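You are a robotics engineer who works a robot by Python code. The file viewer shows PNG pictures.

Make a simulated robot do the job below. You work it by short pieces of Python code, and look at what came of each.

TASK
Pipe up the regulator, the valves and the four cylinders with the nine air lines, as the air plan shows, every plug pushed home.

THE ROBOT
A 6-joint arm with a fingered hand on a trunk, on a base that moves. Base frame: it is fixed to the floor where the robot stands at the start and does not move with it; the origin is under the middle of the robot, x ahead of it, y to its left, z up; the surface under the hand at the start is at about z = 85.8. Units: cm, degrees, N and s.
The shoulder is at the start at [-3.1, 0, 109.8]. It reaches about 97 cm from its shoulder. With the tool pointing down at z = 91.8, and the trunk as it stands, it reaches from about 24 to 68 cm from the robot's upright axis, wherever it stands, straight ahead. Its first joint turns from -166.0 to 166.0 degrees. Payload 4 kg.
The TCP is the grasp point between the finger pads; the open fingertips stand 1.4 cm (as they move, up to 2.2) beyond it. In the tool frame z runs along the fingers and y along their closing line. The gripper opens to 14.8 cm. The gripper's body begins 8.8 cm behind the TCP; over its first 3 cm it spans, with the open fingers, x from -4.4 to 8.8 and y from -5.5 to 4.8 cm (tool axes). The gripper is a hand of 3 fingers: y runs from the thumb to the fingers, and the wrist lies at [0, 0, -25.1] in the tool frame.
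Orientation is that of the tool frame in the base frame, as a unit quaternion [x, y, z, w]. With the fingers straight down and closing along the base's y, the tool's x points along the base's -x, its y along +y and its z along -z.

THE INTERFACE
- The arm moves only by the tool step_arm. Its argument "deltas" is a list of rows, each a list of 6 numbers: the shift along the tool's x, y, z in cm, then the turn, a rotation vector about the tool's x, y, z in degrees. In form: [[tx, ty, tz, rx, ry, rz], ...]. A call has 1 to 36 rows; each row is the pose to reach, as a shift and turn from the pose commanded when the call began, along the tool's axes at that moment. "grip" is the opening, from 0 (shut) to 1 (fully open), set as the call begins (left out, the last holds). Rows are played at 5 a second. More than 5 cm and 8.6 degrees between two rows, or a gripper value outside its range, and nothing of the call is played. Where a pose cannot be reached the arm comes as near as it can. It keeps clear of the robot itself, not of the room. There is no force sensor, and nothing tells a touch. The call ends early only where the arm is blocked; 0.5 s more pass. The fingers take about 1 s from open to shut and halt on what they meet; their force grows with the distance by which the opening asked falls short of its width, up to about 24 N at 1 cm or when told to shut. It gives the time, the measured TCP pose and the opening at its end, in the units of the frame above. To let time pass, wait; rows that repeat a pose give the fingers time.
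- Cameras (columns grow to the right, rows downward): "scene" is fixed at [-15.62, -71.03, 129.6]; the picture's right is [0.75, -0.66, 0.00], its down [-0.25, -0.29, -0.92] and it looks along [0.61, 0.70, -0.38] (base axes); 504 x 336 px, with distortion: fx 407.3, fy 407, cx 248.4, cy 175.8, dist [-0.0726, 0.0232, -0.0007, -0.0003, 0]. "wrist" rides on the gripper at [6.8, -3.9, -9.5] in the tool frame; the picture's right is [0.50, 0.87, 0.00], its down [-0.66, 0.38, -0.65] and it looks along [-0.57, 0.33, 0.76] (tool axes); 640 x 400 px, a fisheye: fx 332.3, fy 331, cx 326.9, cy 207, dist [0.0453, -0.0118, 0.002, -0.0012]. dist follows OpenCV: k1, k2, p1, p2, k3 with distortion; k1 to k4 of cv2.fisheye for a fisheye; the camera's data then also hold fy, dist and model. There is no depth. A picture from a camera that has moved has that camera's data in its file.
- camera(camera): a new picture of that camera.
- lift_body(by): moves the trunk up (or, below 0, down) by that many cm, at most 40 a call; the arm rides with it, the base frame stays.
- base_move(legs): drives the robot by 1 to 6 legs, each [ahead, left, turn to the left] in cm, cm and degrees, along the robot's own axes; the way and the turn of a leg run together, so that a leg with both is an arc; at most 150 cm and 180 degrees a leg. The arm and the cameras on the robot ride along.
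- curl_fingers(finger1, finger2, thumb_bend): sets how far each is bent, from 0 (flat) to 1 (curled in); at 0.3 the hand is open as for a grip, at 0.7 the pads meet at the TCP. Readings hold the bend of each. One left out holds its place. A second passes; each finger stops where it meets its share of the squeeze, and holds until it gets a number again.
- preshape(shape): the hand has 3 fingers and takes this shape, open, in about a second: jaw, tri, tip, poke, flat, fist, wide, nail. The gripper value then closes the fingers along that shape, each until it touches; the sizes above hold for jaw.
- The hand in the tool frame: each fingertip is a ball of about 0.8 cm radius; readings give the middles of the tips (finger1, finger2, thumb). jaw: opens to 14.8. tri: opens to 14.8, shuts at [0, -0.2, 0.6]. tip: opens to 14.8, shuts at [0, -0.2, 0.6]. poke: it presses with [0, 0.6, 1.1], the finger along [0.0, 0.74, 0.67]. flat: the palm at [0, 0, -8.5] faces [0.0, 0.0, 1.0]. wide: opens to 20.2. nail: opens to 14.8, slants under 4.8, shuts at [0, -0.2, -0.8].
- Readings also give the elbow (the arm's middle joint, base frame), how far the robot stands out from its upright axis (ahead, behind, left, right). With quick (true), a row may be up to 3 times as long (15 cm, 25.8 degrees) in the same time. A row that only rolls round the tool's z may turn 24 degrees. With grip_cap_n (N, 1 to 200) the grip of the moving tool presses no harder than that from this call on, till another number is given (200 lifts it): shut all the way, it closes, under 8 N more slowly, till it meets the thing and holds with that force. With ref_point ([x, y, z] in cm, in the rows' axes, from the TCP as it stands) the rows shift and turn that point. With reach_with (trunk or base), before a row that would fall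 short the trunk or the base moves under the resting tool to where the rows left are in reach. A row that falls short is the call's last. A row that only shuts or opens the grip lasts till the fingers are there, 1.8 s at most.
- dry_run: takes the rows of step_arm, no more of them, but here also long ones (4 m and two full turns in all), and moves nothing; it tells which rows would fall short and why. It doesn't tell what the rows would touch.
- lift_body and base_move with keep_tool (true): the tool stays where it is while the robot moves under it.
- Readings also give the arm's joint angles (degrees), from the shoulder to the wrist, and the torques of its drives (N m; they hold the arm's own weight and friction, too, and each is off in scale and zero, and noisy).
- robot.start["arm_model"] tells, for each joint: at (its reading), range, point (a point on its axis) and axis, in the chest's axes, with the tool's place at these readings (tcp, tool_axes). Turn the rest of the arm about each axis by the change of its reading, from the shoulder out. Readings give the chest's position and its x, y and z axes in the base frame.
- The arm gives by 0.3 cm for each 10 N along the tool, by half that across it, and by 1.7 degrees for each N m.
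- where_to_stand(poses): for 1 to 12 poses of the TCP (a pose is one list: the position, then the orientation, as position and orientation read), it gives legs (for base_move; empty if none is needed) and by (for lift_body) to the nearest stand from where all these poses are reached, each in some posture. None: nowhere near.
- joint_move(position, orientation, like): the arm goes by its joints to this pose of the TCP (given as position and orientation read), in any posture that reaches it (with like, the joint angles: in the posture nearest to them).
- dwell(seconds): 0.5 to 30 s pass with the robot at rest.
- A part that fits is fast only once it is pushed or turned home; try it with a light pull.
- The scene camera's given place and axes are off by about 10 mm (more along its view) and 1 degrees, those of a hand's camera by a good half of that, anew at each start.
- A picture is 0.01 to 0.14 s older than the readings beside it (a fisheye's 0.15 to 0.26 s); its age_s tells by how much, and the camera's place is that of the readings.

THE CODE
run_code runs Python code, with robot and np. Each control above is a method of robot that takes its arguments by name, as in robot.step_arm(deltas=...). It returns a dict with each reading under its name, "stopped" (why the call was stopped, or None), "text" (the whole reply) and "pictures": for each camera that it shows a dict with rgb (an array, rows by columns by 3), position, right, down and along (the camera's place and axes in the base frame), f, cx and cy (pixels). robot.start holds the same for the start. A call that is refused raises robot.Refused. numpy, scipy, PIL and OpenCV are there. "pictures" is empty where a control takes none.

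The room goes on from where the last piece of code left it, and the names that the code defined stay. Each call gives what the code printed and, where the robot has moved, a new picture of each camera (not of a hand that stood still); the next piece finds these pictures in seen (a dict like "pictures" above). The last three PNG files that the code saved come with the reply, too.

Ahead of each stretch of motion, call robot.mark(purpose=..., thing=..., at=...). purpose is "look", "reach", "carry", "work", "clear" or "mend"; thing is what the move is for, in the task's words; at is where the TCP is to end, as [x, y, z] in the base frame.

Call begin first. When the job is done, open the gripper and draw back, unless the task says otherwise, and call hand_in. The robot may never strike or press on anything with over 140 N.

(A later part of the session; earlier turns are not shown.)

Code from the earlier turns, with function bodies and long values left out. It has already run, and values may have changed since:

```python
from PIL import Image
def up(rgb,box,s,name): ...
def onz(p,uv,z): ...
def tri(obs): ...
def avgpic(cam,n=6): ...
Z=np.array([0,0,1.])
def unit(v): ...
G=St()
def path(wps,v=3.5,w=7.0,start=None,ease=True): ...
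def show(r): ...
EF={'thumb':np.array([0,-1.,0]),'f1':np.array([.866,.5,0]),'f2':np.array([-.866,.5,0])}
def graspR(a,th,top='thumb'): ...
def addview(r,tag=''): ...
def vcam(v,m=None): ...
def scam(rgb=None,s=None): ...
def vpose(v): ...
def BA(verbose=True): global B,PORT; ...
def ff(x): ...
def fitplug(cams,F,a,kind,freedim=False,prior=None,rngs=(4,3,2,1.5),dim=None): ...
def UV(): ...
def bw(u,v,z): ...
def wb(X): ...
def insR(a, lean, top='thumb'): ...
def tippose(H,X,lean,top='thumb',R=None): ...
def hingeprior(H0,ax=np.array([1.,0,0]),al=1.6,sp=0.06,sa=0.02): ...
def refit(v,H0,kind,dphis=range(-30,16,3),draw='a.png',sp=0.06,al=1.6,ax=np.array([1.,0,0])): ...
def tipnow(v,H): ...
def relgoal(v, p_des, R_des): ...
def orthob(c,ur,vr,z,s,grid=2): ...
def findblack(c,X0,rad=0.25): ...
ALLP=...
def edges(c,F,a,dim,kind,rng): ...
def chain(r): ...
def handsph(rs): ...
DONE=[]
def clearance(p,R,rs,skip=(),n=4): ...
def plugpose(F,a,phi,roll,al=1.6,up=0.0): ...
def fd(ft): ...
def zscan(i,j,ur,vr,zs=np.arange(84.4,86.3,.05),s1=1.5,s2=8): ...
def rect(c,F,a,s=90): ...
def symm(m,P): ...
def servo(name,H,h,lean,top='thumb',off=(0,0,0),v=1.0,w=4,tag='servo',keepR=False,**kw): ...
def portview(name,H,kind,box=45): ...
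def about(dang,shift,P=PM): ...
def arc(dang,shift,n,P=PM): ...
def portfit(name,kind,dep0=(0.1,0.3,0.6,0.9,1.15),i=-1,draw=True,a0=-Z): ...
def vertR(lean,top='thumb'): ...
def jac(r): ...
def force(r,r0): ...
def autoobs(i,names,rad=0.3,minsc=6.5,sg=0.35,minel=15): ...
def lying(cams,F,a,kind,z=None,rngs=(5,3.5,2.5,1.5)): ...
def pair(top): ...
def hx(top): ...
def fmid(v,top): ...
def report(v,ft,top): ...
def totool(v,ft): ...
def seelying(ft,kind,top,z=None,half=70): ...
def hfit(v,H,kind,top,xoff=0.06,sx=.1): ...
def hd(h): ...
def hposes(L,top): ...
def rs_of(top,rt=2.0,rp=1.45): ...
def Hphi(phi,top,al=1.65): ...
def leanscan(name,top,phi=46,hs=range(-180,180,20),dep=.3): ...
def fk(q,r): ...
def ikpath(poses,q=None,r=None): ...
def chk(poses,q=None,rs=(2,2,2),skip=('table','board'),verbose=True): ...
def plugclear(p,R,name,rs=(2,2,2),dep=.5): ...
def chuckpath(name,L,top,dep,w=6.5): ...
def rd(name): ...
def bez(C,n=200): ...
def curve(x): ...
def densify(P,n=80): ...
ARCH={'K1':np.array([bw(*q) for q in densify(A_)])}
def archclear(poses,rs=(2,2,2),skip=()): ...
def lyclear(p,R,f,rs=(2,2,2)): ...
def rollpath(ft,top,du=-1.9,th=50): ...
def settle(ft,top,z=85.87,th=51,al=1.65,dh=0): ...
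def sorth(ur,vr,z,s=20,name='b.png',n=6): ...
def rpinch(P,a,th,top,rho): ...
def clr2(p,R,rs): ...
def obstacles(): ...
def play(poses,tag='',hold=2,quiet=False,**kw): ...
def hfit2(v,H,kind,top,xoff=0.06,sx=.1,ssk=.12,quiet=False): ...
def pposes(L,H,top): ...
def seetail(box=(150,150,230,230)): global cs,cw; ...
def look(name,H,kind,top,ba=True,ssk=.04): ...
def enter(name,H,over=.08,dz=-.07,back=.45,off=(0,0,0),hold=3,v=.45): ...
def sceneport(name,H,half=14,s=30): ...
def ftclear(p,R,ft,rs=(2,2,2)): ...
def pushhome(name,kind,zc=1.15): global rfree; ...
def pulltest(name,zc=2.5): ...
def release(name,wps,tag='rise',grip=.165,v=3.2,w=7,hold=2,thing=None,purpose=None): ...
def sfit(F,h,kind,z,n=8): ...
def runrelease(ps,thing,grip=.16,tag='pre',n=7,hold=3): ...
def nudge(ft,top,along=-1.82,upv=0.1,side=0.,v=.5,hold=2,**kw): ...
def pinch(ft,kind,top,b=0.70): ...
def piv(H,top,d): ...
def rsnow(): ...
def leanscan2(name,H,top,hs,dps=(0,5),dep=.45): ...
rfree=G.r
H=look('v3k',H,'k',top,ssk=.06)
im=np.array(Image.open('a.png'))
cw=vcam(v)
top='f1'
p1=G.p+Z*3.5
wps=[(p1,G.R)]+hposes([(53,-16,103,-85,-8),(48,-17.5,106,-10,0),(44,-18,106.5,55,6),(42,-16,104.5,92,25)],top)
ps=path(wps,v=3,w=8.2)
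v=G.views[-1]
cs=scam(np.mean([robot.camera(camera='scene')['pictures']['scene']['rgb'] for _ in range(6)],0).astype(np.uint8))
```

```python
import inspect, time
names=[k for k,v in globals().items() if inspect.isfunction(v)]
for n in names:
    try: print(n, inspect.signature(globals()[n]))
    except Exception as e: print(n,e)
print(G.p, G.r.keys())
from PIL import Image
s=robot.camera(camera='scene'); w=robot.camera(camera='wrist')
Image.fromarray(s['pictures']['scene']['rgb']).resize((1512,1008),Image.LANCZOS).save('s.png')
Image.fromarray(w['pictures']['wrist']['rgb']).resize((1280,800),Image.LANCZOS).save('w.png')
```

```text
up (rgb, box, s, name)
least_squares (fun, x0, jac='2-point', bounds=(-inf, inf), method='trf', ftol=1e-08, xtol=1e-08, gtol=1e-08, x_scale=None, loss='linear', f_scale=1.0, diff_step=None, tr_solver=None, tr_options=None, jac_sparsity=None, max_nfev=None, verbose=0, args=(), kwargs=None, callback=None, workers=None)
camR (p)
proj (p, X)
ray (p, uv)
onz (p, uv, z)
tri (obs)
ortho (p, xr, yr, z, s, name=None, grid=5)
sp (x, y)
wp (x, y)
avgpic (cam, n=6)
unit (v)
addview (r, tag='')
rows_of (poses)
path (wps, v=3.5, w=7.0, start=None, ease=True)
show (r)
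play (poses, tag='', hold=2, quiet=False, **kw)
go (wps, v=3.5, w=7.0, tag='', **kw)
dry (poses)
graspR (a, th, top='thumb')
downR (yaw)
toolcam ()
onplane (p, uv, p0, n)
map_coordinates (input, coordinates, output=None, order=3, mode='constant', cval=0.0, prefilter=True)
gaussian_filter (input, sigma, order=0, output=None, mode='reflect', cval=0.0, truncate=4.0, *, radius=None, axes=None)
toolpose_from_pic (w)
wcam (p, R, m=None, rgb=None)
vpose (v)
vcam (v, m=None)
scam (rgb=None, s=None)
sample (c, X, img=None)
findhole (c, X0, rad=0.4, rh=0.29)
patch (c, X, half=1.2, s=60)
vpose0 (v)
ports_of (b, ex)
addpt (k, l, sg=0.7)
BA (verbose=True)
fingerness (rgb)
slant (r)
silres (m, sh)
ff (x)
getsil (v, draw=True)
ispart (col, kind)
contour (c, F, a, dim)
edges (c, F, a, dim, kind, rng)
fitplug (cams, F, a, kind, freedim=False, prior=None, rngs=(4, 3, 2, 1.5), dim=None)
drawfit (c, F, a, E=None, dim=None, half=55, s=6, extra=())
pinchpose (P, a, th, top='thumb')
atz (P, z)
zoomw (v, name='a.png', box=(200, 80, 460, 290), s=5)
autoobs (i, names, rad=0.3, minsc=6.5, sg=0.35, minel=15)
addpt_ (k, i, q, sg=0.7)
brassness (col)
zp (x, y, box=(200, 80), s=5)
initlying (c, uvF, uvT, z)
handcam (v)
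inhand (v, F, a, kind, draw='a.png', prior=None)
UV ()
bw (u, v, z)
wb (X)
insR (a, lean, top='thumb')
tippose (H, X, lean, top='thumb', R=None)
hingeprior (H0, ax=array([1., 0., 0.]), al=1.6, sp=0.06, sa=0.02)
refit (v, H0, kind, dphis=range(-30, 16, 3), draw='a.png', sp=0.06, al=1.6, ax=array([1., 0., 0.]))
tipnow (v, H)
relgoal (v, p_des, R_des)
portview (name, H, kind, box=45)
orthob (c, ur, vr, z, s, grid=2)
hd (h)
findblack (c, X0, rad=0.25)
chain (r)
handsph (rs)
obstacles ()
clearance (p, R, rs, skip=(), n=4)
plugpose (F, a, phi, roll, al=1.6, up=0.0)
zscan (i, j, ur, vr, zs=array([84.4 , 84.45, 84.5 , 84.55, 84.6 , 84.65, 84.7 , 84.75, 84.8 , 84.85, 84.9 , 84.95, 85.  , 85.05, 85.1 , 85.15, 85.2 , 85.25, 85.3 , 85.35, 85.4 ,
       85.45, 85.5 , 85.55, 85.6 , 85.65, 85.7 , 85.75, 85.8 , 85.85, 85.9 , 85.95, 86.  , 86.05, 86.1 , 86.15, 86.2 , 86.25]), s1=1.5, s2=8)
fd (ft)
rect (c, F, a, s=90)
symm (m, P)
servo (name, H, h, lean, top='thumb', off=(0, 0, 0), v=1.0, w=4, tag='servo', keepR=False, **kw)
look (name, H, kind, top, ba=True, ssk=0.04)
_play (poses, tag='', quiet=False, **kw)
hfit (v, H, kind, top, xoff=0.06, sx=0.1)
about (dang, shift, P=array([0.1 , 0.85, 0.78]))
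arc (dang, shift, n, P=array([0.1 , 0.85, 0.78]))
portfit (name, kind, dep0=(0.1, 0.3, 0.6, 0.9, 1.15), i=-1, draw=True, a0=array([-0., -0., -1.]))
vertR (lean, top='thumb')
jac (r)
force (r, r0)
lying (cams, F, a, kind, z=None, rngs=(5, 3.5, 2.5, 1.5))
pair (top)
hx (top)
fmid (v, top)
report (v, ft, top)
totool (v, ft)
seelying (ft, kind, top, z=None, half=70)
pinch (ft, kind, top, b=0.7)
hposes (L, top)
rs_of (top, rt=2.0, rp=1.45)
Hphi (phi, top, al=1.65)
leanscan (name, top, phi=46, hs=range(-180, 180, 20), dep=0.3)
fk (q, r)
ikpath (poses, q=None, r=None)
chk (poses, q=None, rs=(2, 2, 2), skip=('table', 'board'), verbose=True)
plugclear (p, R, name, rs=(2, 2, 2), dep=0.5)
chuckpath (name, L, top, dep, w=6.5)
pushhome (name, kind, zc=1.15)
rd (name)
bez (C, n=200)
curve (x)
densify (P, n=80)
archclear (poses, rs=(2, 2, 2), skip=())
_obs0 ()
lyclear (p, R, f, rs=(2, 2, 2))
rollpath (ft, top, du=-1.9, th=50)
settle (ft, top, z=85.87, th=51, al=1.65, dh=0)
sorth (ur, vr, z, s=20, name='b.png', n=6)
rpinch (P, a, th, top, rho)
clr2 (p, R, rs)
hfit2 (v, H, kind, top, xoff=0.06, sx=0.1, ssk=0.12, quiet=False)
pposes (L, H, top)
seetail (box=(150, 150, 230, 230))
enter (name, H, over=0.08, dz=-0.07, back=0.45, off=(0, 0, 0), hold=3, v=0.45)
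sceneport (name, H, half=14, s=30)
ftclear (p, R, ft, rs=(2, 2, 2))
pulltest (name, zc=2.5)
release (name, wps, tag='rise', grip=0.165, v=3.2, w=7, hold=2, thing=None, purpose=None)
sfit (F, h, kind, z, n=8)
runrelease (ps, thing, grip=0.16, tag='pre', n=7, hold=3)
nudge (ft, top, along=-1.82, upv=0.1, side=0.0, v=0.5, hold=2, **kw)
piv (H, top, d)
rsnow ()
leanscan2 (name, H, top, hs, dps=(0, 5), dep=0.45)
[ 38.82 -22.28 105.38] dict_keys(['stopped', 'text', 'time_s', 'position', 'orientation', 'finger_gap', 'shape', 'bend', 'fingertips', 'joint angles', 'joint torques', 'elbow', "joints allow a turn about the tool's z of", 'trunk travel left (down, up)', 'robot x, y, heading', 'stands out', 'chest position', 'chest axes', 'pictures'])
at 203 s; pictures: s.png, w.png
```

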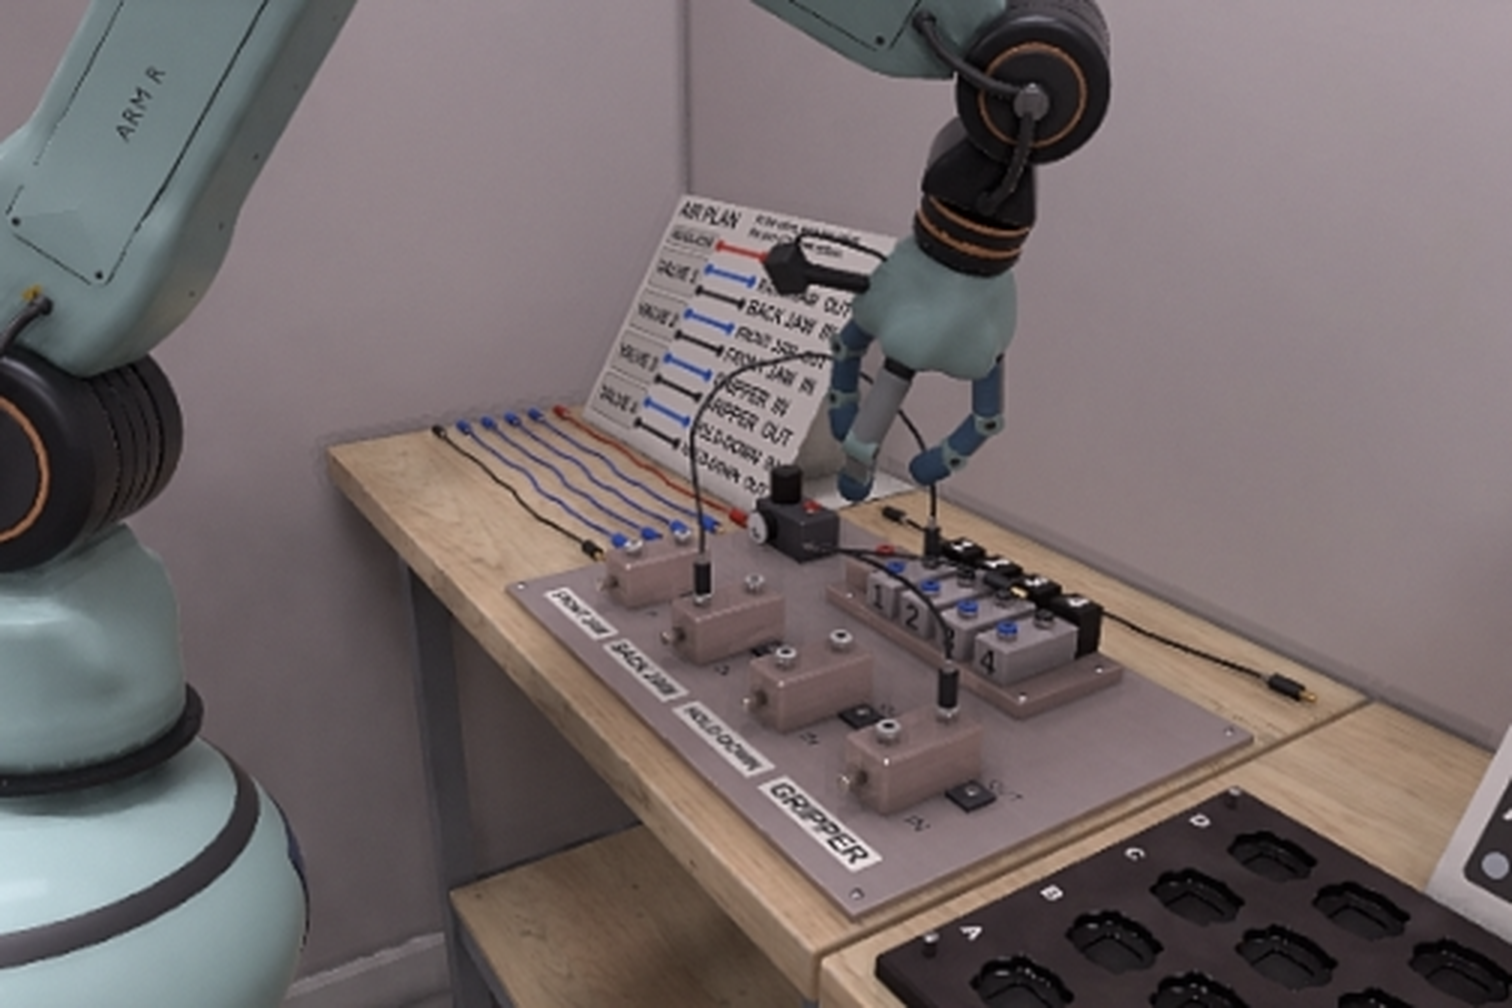

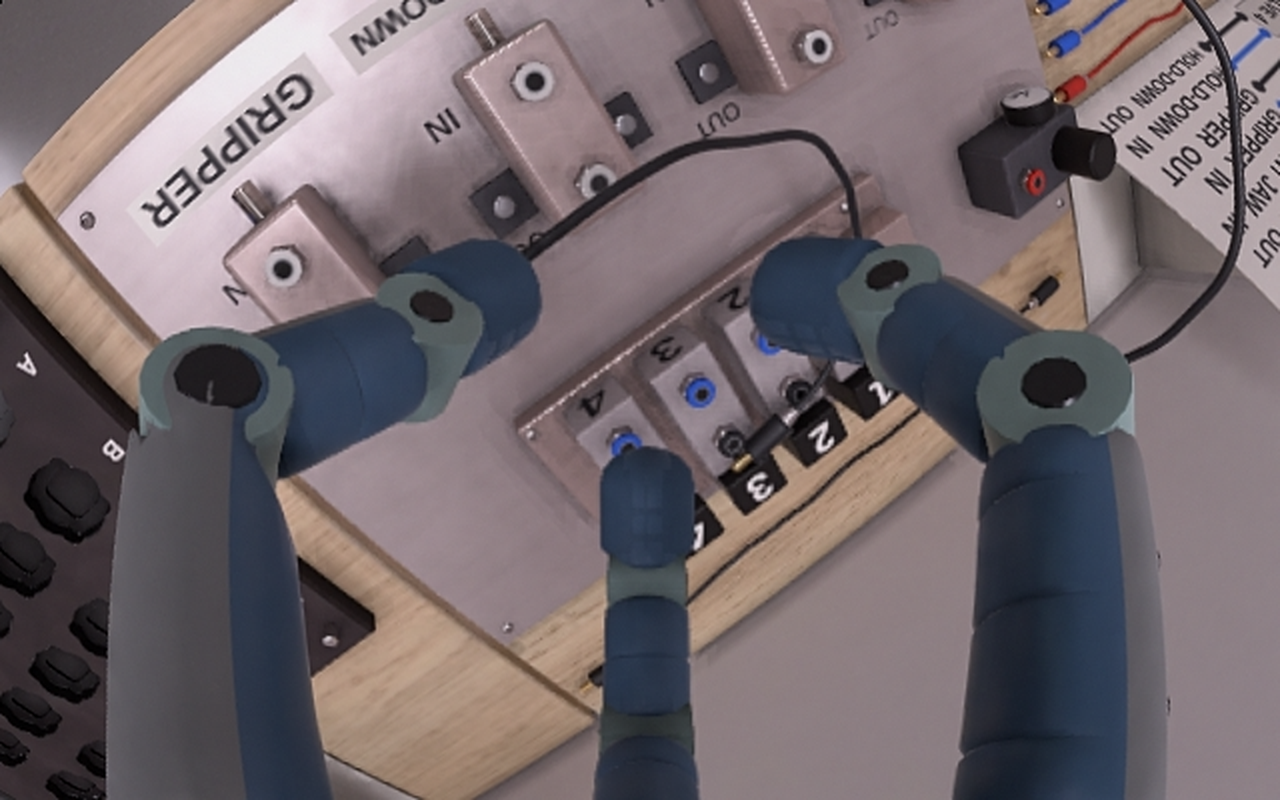

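```python
import linecache
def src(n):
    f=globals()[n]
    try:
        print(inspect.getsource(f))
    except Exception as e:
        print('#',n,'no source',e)
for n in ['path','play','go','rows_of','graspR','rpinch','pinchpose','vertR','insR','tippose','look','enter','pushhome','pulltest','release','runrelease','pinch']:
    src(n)
print(G.r['fingertips'],G.r['bend'],G.r['shape'],G.r['finger_gap'])
```

```text
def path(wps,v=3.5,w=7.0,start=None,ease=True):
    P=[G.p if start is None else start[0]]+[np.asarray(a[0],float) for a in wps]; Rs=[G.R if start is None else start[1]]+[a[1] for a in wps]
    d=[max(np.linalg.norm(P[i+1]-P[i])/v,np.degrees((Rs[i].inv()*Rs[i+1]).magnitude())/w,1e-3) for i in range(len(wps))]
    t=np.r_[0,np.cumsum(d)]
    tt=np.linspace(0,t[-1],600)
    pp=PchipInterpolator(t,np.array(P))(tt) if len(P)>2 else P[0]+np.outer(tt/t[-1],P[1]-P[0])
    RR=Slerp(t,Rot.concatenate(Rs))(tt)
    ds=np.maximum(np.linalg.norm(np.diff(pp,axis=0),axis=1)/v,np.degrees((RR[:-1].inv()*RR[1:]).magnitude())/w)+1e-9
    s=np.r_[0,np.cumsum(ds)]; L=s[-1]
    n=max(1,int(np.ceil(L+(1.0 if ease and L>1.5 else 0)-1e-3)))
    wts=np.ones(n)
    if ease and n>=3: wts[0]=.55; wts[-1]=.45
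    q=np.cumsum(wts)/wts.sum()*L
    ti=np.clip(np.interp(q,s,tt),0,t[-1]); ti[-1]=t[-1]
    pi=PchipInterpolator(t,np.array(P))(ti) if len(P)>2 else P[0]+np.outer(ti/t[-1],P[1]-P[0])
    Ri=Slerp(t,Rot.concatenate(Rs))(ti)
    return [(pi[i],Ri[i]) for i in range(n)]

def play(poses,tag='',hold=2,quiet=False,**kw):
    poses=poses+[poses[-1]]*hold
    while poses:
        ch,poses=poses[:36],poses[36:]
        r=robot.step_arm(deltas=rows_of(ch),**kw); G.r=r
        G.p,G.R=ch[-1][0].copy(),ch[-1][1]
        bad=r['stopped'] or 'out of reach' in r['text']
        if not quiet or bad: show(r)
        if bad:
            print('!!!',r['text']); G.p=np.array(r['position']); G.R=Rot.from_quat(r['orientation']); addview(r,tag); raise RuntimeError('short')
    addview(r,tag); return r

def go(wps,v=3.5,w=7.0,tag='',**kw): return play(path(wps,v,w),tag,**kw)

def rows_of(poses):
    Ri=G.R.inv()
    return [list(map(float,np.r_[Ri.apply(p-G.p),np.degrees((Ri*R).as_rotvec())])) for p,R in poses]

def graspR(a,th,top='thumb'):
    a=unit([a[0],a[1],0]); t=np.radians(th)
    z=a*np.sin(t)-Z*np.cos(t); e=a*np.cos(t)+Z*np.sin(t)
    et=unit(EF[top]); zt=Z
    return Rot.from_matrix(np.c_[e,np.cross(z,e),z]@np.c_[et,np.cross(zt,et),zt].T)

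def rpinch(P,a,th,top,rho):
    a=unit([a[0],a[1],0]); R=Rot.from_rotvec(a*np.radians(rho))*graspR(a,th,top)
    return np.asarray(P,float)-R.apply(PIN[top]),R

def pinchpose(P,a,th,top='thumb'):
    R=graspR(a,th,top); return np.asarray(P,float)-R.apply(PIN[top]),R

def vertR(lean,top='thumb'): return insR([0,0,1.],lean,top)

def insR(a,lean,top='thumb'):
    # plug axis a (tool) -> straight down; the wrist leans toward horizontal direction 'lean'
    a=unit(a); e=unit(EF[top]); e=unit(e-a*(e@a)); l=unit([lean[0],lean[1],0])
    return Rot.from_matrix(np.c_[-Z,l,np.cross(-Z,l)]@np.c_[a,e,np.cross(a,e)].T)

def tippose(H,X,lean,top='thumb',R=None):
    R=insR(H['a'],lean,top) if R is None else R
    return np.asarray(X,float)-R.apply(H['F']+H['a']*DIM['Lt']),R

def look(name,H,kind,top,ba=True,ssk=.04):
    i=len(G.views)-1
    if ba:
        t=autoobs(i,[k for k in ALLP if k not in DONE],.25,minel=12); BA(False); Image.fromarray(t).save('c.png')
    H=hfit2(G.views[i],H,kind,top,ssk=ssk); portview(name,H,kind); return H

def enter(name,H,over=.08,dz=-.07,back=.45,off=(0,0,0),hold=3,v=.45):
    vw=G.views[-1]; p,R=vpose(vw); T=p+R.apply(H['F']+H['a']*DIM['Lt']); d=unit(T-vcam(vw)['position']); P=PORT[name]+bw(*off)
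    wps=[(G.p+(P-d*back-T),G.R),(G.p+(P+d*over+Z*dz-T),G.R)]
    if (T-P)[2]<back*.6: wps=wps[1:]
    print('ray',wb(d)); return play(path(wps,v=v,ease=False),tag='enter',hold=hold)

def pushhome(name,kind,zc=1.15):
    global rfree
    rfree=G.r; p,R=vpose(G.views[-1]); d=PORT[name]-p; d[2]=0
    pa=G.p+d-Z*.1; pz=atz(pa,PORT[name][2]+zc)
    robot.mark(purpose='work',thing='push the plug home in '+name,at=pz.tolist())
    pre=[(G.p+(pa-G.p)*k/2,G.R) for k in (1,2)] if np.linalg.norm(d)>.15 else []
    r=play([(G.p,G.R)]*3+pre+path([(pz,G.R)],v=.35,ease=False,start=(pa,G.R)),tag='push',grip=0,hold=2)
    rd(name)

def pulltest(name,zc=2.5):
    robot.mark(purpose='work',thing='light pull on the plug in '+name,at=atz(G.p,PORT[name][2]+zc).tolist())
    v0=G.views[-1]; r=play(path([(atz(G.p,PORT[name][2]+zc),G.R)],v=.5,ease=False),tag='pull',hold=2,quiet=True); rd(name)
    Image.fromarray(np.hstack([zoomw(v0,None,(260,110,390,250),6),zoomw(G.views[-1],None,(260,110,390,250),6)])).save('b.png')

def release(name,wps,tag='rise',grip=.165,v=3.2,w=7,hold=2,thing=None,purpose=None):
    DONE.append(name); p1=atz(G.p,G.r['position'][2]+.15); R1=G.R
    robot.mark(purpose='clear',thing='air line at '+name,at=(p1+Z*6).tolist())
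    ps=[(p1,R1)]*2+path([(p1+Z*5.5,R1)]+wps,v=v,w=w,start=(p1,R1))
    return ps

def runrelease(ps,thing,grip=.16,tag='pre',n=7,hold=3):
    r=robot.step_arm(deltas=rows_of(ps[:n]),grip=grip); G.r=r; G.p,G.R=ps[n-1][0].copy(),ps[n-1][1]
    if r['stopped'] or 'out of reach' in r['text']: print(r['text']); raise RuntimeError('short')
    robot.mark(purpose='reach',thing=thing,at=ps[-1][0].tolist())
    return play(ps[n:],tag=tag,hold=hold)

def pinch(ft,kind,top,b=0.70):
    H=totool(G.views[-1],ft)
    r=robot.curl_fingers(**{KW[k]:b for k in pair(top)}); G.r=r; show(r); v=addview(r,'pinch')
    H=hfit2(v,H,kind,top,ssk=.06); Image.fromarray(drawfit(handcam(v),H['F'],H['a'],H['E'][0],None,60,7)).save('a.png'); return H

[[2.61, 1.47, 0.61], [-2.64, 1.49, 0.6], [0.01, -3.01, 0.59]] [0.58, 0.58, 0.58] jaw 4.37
at 203 s; pictures: none, as the robot has not moved
```

```python
for i,v in enumerate(G.views):
    if v['tag'] in('push','pinch','pull'):
        t=v['tips']; print(i,v['tag'],np.round(np.hypot(t[:,0],t[:,1]),2),t[:,2],v['r']['bend'],v['r']['finger_gap'])
i=len(G.views)-1
t=autoobs(i,[k for k in ALLP if k not in DONE],.25,minel=12); BA(False); U,V=UV(); Image.fromarray(t).save('c.png')
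cw=vcam(G.views[-1]); cs=scam(G.views[-1]['s']['rgb'])
Wp=np.array([(530,250),(600,200),(690,147),(790,133),(830,150),(850,200),(855,240)])/2
Sp=np.array([(578,630),(550,560),(480,490),(400,447),(310,432),(380,437),(450,440),(545,455),(600,470),(660,495)])/6+[220,110]
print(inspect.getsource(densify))
Image.fromarray(avgpic('scene',8).astype(np.uint8)[150:250,250:370]).resize((1440,1200),Image.BICUBIC).save('b.png')
```

```text
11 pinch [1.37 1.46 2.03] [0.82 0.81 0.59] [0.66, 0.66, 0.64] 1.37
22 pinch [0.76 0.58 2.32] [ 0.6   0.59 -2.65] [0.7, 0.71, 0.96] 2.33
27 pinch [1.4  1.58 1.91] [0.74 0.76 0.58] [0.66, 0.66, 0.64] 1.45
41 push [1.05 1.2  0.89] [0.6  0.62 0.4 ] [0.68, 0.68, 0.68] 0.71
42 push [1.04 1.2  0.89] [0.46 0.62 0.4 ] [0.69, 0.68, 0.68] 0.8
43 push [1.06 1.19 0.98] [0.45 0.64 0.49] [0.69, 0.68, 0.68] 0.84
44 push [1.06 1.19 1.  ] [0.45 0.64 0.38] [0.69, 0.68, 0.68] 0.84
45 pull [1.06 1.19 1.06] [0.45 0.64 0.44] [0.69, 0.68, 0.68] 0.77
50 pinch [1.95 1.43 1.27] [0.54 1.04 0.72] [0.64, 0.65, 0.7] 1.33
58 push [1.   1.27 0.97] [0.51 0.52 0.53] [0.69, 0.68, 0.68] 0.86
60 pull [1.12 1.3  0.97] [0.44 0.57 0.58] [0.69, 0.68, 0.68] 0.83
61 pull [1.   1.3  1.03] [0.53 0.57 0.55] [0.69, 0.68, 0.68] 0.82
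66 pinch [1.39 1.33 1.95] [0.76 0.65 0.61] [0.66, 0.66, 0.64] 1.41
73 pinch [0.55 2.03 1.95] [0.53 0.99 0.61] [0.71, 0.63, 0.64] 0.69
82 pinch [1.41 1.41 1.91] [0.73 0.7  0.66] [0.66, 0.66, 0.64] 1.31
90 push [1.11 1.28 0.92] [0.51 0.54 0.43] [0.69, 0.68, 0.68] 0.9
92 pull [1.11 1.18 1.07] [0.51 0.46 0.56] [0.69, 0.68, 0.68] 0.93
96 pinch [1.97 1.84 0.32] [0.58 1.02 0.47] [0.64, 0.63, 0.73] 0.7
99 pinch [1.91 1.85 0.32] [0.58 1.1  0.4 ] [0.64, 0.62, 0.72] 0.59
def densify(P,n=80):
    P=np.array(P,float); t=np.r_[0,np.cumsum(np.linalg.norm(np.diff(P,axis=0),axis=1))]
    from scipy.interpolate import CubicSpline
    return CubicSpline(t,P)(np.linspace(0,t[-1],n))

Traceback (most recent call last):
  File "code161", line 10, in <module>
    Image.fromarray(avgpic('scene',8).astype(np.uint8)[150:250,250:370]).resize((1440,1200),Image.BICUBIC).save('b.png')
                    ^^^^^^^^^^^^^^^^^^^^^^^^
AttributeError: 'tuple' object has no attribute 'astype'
at 203 s; pictures: c.png
```

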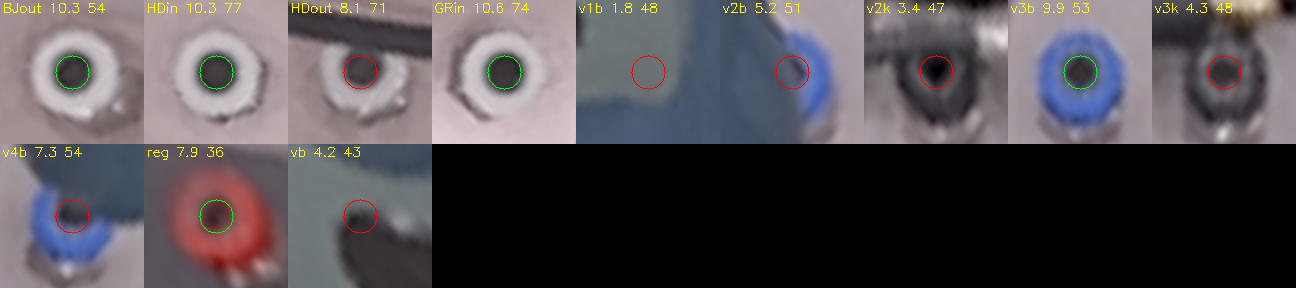

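```python
sa=avgpic('scene',8); print(type(sa),[getattr(x,'shape',type(x)) for x in sa])
im=[x for x in sa if hasattr(x,'shape')][0]
Image.fromarray(im.astype(np.uint8)[150:250,250:370]).resize((1440,1200),Image.BICUBIC).save('b.png')
Sd=densify(np.c_[Sp,Sp[:,0]*0],400)[:,:2]
for w in Wp:
    res=[tri([(cw,w),(cs,s)]) for s in Sd]; e=np.array([sum(r[1]) for r in res])
    loc=[j for j in range(len(e)) if e[j]==e[max(0,j-10):j+10].min()]
    print(w,[(np.round(wb(res[j][0]),1).tolist(),round(e[j],2)) for j in loc if e[j]<.8])
```

```text
<class 'tuple'> [<class 'dict'>, <class 'list'>]
Traceback (most recent call last):
  File "code162", line 2, in <module>
    im=[x for x in sa if hasattr(x,'shape')][0]
       ~~~~~~~~~~~~~~~~~~~~~~~~~~~~~~~~~~~~~^^^
IndexError: list index out of range
at 203 s; pictures: none, as the robot has not moved
```

```python
im=sa[0]['rgb']
Image.fromarray(np.clip(im,0,255).astype(np.uint8)[150:250,250:370]).resize((1440,1200),Image.BICUBIC).save('b.png')
Sd=densify(np.c_[Sp,Sp[:,0]*0],400)[:,:2]
for w in Wp:
    res=[tri([(cw,w),(cs,s)]) for s in Sd]; e=np.array([sum(r[1]) for r in res])
    loc=[j for j in range(len(e)) if e[j]==e[max(0,j-10):j+10].min()]
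    print(w,[(np.round(wb(res[j][0]),1).tolist(),round(e[j],2)) for j in loc if e[j]<.8])
```

```text
[265. 125.] [([40.7, -15.5, 98.9], np.float64(0.03)), ([40.6, -15.5, 99.2], np.float64(0.01))]
[300. 100.] [([40.9, -13.2, 98.3], np.float64(0.02)), ([40.8, -13.2, 98.4], np.float64(0.04))]
[345.   73.5] [([41.4, -9.9, 97.2], np.float64(0.08))]
[395.   66.5] [([43.8, -5.9, 95.3], np.float64(0.79))]
[415.  75.] [([45.5, -4.0, 94.2], np.float64(0.33))]
[425. 100.] [([48.3, -3.2, 93.1], np.float64(0.03)), ([48.3, -3.3, 93.2], np.float64(0.04))]
[427.5 120. ] [([50.7, -3.2, 92.1], np.float64(0.04)), ([50.3, -3.5, 92.8], np.float64(0.02))]
at 203 s; pictures: b.png
```

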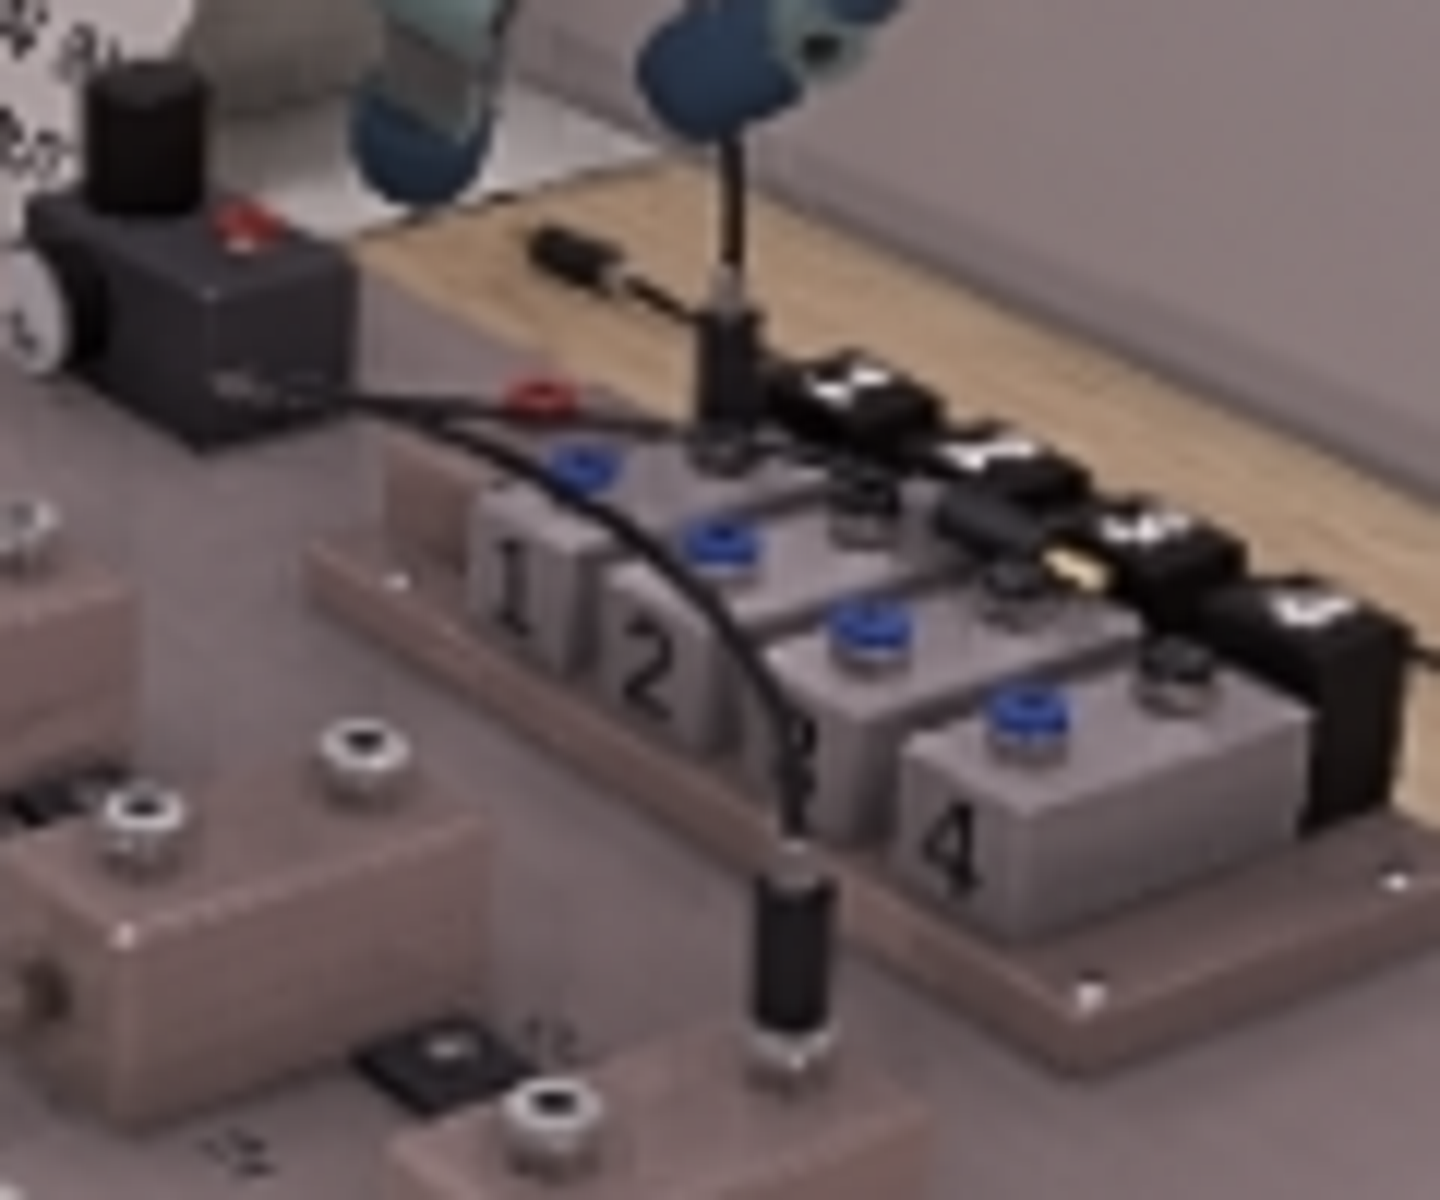

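```python
def ringpose(C,h,th,top,y=.4):
    R=graspR(hd(h),th,top); return np.asarray(C,float)-R.apply(unit(EF[top])*y+Z*.6),R
def rposes(L,top,y=.4): return [ringpose(bw(u,v,z),h,th,top,y) for u,v,z,h,th in L]
top='f1'
ps1=path(rposes([(41.1,-14.2,101.3,89,36),(40.95,-12.5,98.1,87,45)],top),v=2,w=6)
Q=chk(ps1,rs=(3,3,3)); print(archclear(ps1,(3,3,3)))
ps2=path(rposes([(41,-11.5,107,87,48),(39,-7.5,114.5,98,55)],top),v=2.5,w=5,start=ps1[-1])
Q=chk(ps2,Q[-1,:7],rs=(1.6,1.4,1.4)); print(archclear(ps2))
ps3=path(rposes([(34,1.5,113.5,108,60),(31,7.5,108,111,62)],top),v=2.5,w=5,start=ps2[-1])
Q=chk(ps3,Q[-1,:7],rs=(1.6,1.4,1.4)); print(archclear(ps3))
ps4=path(rposes([(29.8,11,107,111,62)],top),v=2.5,w=5,start=ps3[-1])
Q=chk(ps4,Q[-1,:7],rs=(1.6,1.4,1.4)); print(archclear(ps4))
print(np.round([wb(x) for x in ARCH['K1'][::6]],1))
```

```text
rows 5 end q [ 46.  30.   0.  98.  43.  80. -86.] min margin [118.  88.  99.  49. 121.  35.  86.] min q6 78 max step 4 err 0.02 clear ((5.33, 'th.2', 'c_HDin'), 4)
[(10.8, 'f1.2', 'K1', 4)]
rows 9 end q [ 44.  21.   0.  90.  44. 105. -79.] min margin [117.  88.  99.  50. 120.  10.  87.] min q6 81 max step 4 err 0.02 clear ((6.99, 'f2.2', 'c_HDout'), 0)
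[(11.6, 'f1.2', 'K1', 0)]
rows 9 end q [ 28.  15.   0. 115.  46.  94. -91.] min margin [121.  98.  99.  32. 118.  10.  81.] min q6 94 max step 4 err 0.02 clear ((13.27, 'f2.0', 'P_BJin'), 8)
[(4.3, 'f2.0', 'K1', 8)]
rows 3 end q [ 24.  14.   0. 119.  49.  90. -91.] min margin [137.  98.  99.  28. 115.  22.  81.] min q6 90 max step 2 err 0.02 clear ((13.34, 'f2.0', 'P_BJin'), 0)
[(4.4, 'f2.0', 'K1', 0)]
[[ 38.   -0.4  94. ]
 [ 38.2   0.5  96.8]
 [ 38.6   1.9  99.4]
 [ 39.6   3.3 101.8]
 [ 41.4   4.3 103.9]
 [ 43.9   4.6 105.5]
 [ 46.7   4.1 106.4]
 [ 49.5   3.  106.6]
 [ 52.1   1.6 106.1]
 [ 54.3  -0.  104.9]
 [ 55.8  -1.6 102.9]
 [ 56.5  -2.9 100.4]
 [ 56.8  -3.9  97.5]
 [ 56.9  -4.2  94.6]]
at 203 s; pictures: none, as the robot has not moved
```

```python
robot.mark(purpose='mend',thing='black air line of GRIPPER OUT: fingers round its tube',at=ps1[-1][0].tolist())
r=play(ps1,tag='scoop',hold=2)
Image.fromarray(G.views[-1]['w']['rgb']).resize((1280,800),Image.LANCZOS).save('w.png')
Image.fromarray(G.views[-1]['s']['rgb'][110:250,230:370]).resize((1120,1120),Image.BICUBIC).save('s.png')
```

```text
t 204.4 pos [38.15, -19.83, 98.19] err [-0.   -0.01 -0.05] rot err [0.27 0.25 0.03] gap 4.37 stopped None
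  tips [[2.61, 1.47, 0.61], [-2.64, 1.49, 0.6], [0.01, -3.01, 0.59]] bend [0.58, 0.58, 0.58] 
  q [45.8, 30.8, 0.0, 97.4, 42.6, 80.4, -85.4] tau [2.18, -19.34, -0.14, -5.72, 0.35, 0.61, 0.12]
at 204 s; pictures: scene, wrist, w.png, s.png
```

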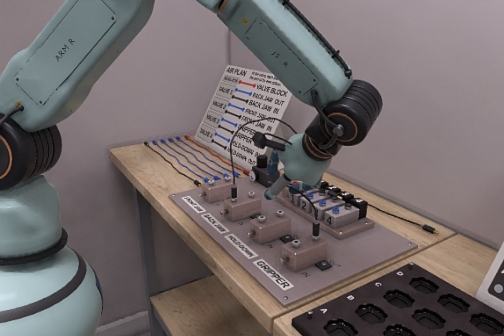

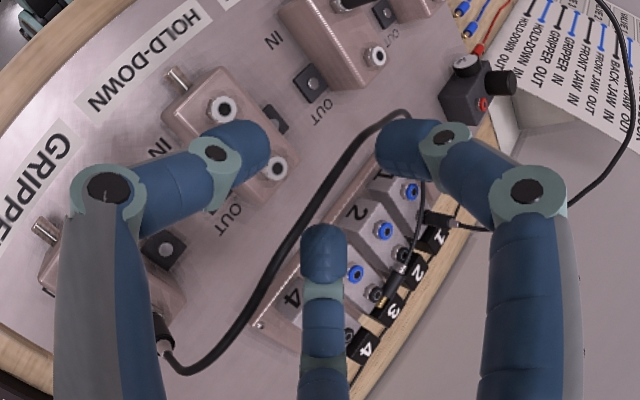

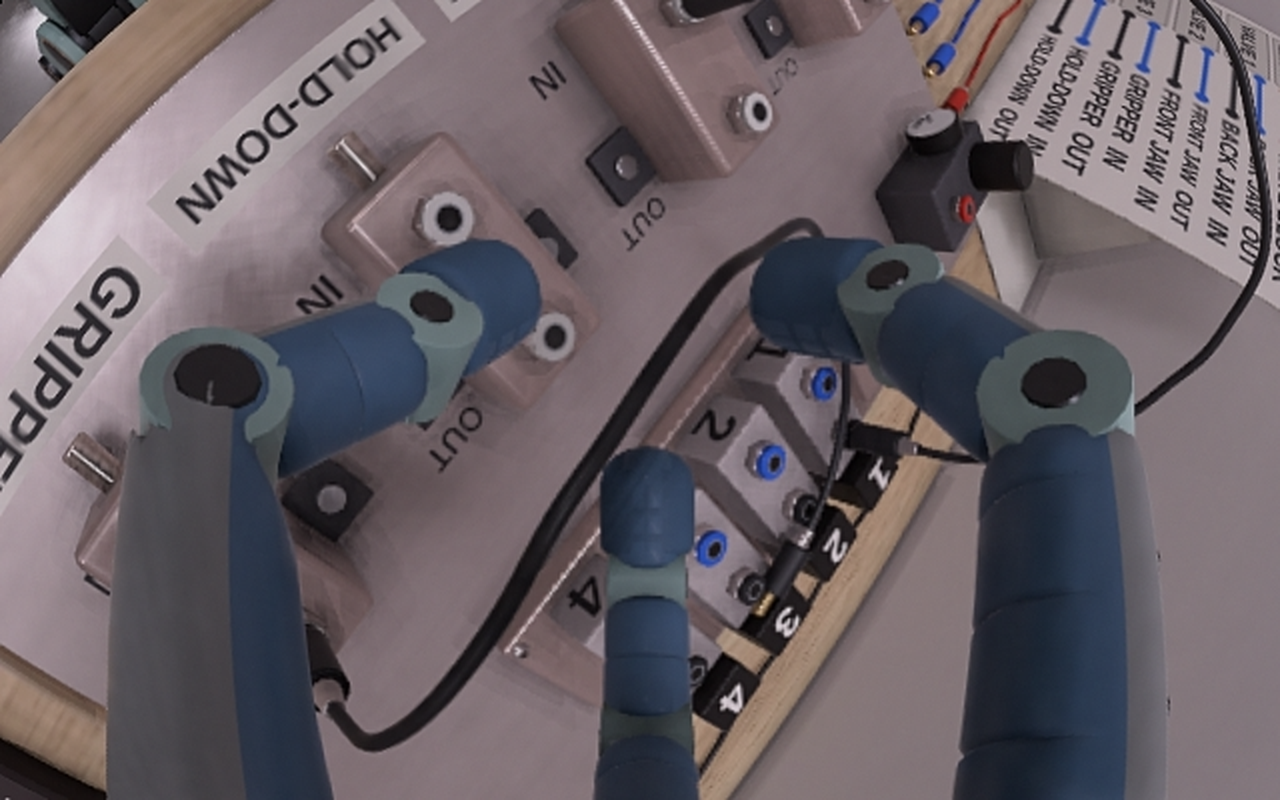

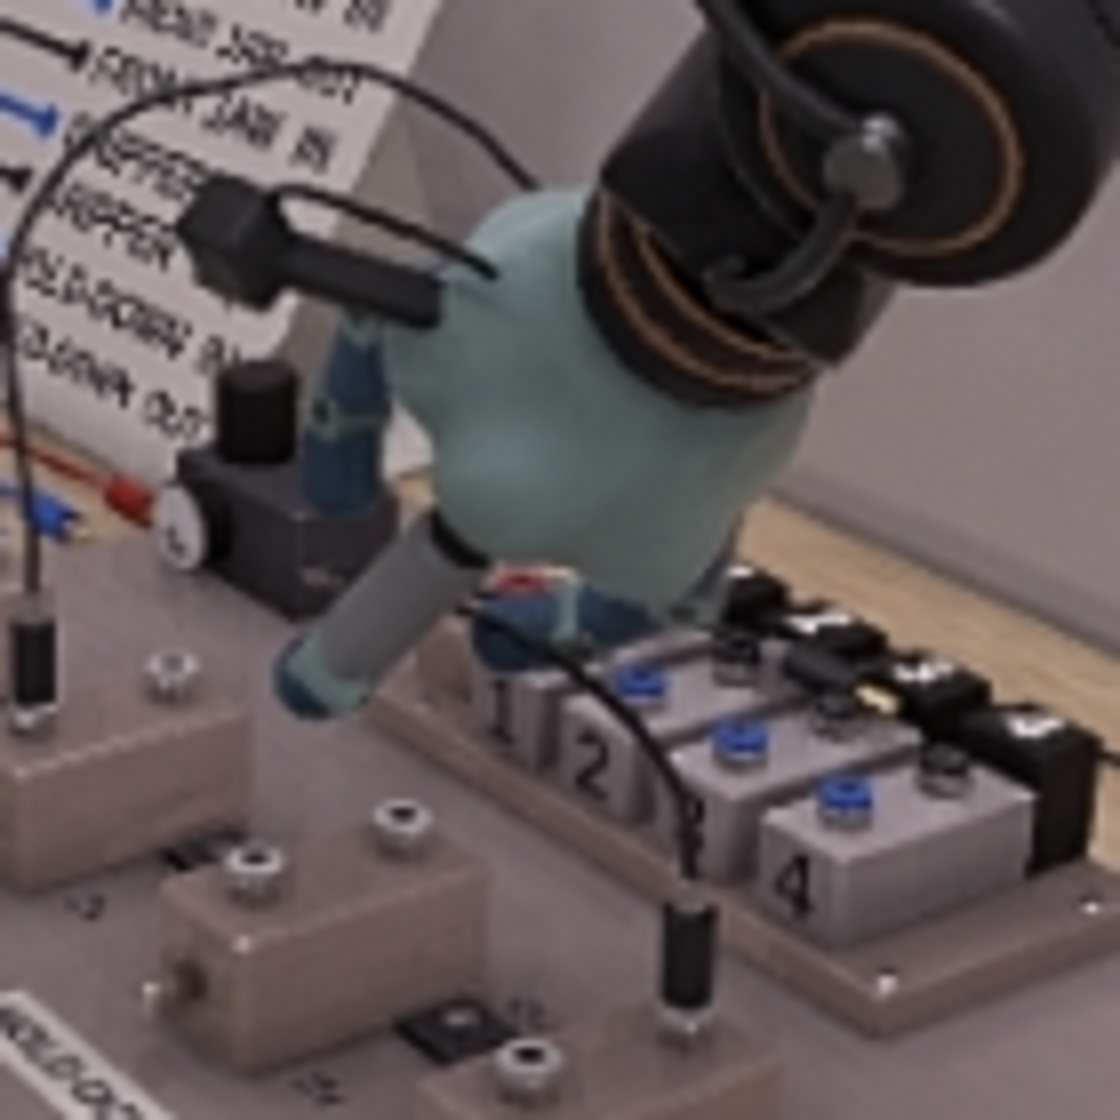

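```python
i=len(G.views)-1
t=autoobs(i,[k for k in ALLP if k not in DONE],.25,minel=12); BA(False); U,V=UV()
c1=vcam(G.views[-2]); c2=vcam(G.views[-1]); p,R=vpose(G.views[-1])
W2=densify(np.c_[np.array([(440,700),(500,615),(565,505),(620,428),(680,335),(730,275),(790,230)])/2,np.zeros(7)],500)[:,:2]
e=unit(EF[top])
for w in np.array([(535,251),(600,201),(640,172),(690,147)])/2:
    res=[tri([(c1,w),(c2,s)]) for s in W2]; er=np.array([sum(r[1]) for r in res]); j=er.argmin(); X=res[j][0]; Xt=R.inv().apply(X-p)
    print(np.round(wb(X),2),round(er[j],2),'tool: side %.2f up %.2f z %.2f'%(Xt@hx(top),Xt@e,Xt[2]))
```

```text
[ 40.92 -15.38  98.54] 0.0 tool: side -0.03 up -1.22 z -1.70
[ 40.88 -13.21  98.37] 0.01 tool: side -0.18 up 0.19 z -0.05
[ 40.9  -11.82  98.14] 0.01 tool: side -0.23 up 1.02 z 1.10
[ 41.21 -10.09  97.79] 0.01 tool: side -0.01 up 2.00 z 2.58
at 204 s; pictures: none, as the robot has not moved
```

```python
r=robot.curl_fingers(finger2=.70,thumb_bend=.70,finger1=.637); G.r=r; show(r); addview(r,'ring')
robot.mark(purpose='mend',thing='black air line of GRIPPER OUT: lift its free end off the valves',at=ps2[-1][0].tolist())
r=play(ps2,tag='lift',hold=4)
def pics(box=(170,50,370,250)):
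    Image.fromarray(G.views[-1]['w']['rgb']).resize((1280,800),Image.LANCZOS).save('w.png')
    Image.fromarray(G.views[-1]['s']['rgb'][box[1]:box[3],box[0]:box[2]]).resize((5*(box[2]-box[0]),5*(box[3]-box[1])),Image.BICUBIC).save('s.png')
pics()
```

```text
t 205.4 pos [38.14, -19.84, 98.21] err [-0.01 -0.02 -0.03] rot err [0.25 0.19 0.18] gap 1.04 stopped None
  tips [[1.78, 1.08, 0.61], [-0.9, 0.47, 0.66], [-0.04, -0.78, 0.55]] bend [0.63, 0.68, 0.7] 
  q [45.8, 30.8, 0.0, 97.5, 42.6, 80.4, -85.4] tau [1.91, -19.33, -0.17, -5.37, 0.36, 0.55, 0.02]
t 208.1 pos [37.21, -14.49, 114.57] err [0.02 0.1  0.05] rot err [-0.17  0.36  0.23] gap 1.04 stopped None
  tips [[1.86, 1.04, 0.56], [-0.8, 0.48, 0.73], [-0.04, -0.78, 0.55]] bend [0.63, 0.69, 0.7] 
  q [44.0, 20.7, 0.0, 89.9, 43.4, 105.1, -79.3] tau [1.78, -17.01, 0.09, -6.64, 0.53, 0.57, 0.07]
at 208 s; pictures: scene, wrist, w.png, s.png
```

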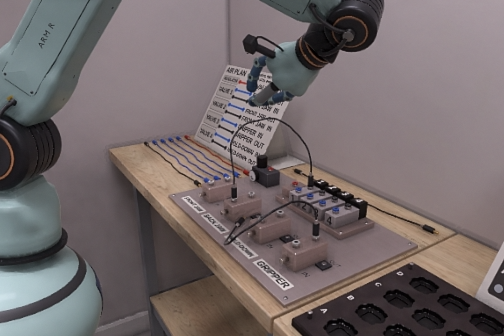

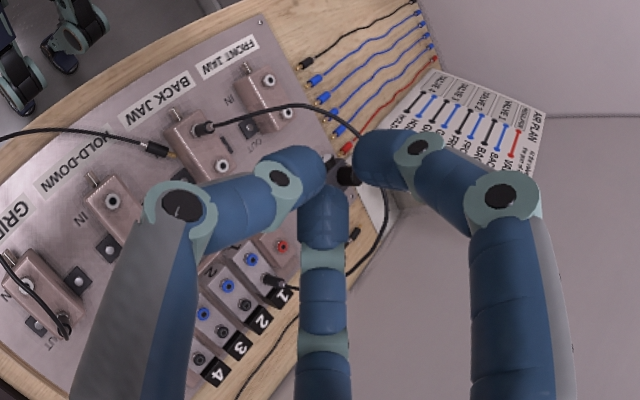

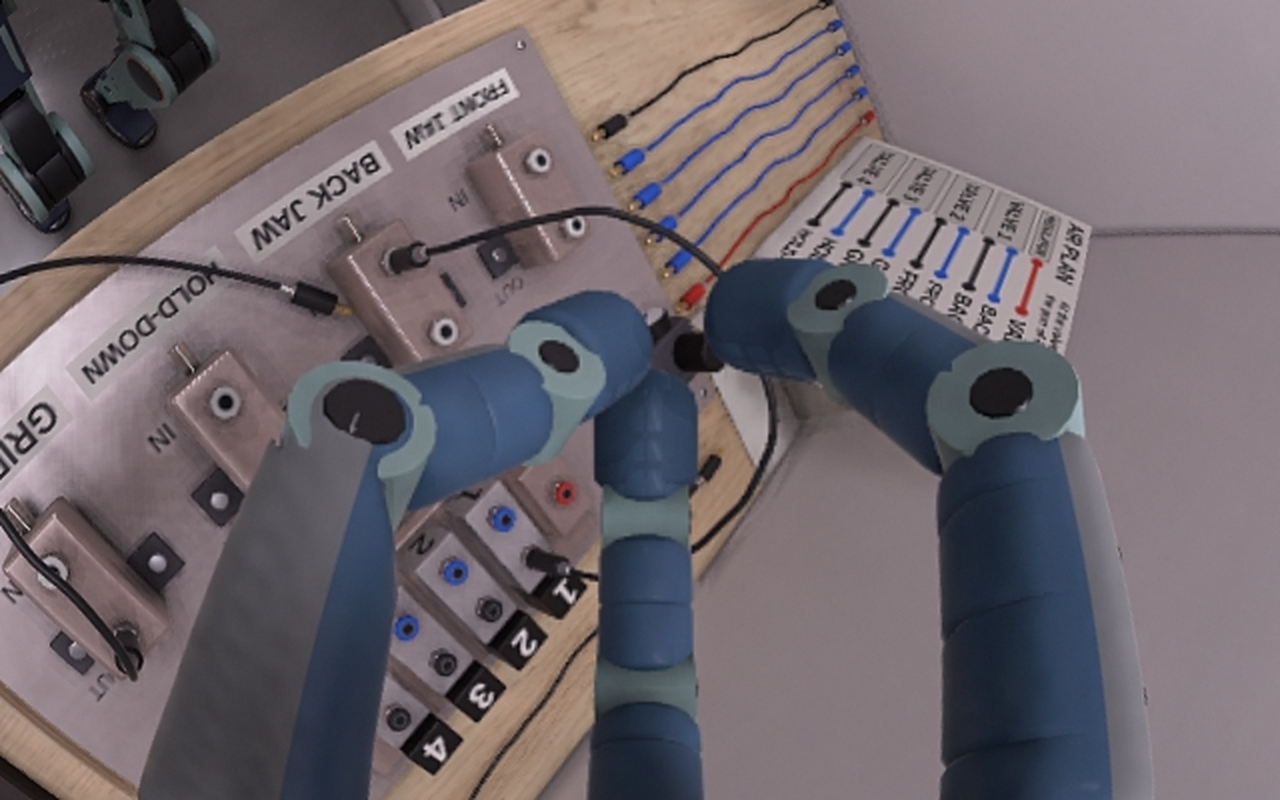

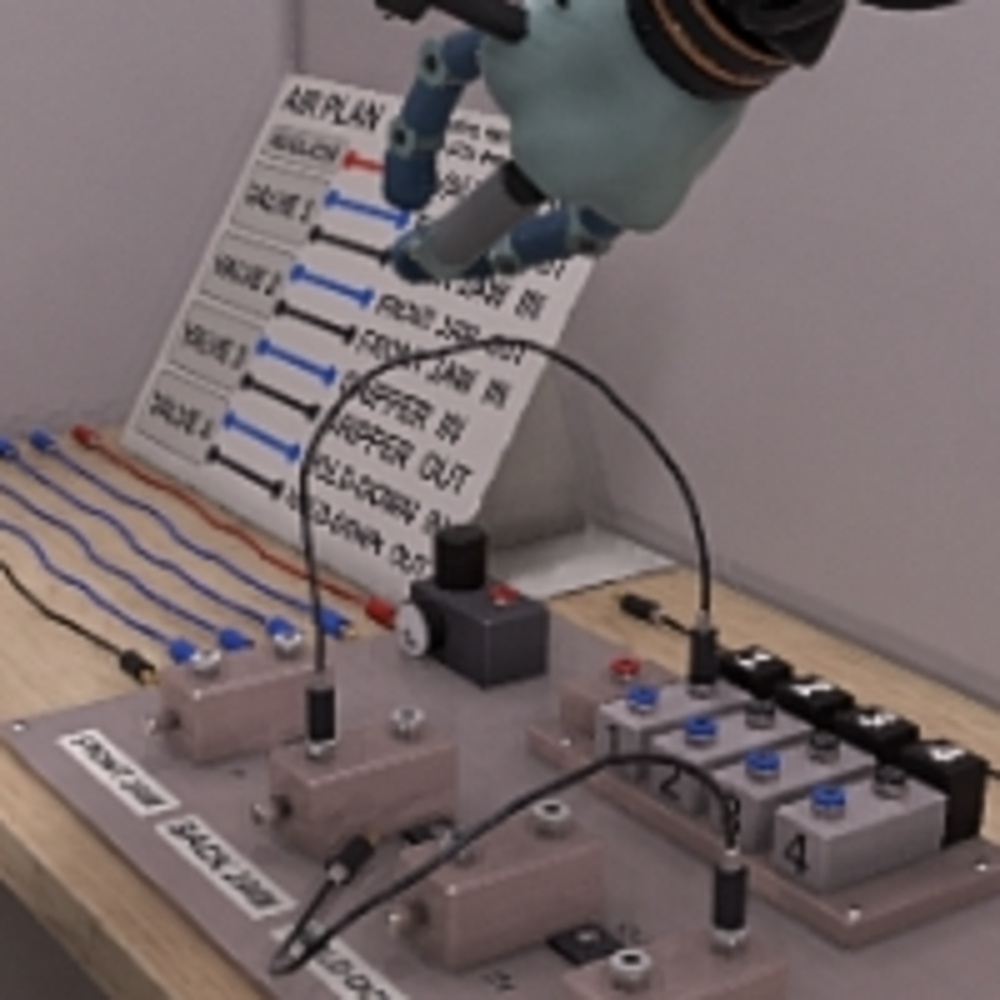

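```python
i=len(G.views)-1
t=autoobs(i,[k for k in ALLP if k not in DONE],.25,minel=12); BA(False); U,V=UV()
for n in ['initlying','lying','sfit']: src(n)
cw=vcam(G.views[-1]); cs=scam(G.views[-1]['s']['rgb'])
print(wb(onz(cw,np.array([334,305])/2,86.43)),wb(onz(cw,np.array([296,291])/2,86.43)))
print(wb(onz(cs,np.array([170+366/5-.4,50+845/5-.4]),86.43)),wb(onz(cs,np.array([170+340/5-.4,50+868/5-.4]),86.43)))
up(G.views[-1]['w']['rgb'],(0,90,220,350),5,'w.png')
up(avgpic('scene',8)[0]['rgb'].astype(np.uint8),(210,185,330,260),11,'s.png')
```

```text
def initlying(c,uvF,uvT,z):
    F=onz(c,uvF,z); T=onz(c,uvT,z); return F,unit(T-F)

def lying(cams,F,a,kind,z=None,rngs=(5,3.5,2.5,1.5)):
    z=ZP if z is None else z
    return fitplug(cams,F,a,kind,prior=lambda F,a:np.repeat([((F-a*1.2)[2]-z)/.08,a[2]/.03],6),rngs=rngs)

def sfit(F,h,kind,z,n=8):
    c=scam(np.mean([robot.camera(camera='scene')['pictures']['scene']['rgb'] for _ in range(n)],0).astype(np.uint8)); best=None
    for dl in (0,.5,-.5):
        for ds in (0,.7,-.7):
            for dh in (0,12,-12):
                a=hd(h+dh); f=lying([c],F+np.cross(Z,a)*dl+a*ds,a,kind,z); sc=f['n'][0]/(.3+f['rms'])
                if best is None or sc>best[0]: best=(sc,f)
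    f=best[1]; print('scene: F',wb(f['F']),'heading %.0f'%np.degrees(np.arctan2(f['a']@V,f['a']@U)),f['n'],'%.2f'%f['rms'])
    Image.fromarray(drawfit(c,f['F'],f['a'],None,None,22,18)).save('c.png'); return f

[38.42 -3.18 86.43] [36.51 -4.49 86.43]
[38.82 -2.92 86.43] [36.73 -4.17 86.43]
at 208 s; pictures: w.png, s.png
```

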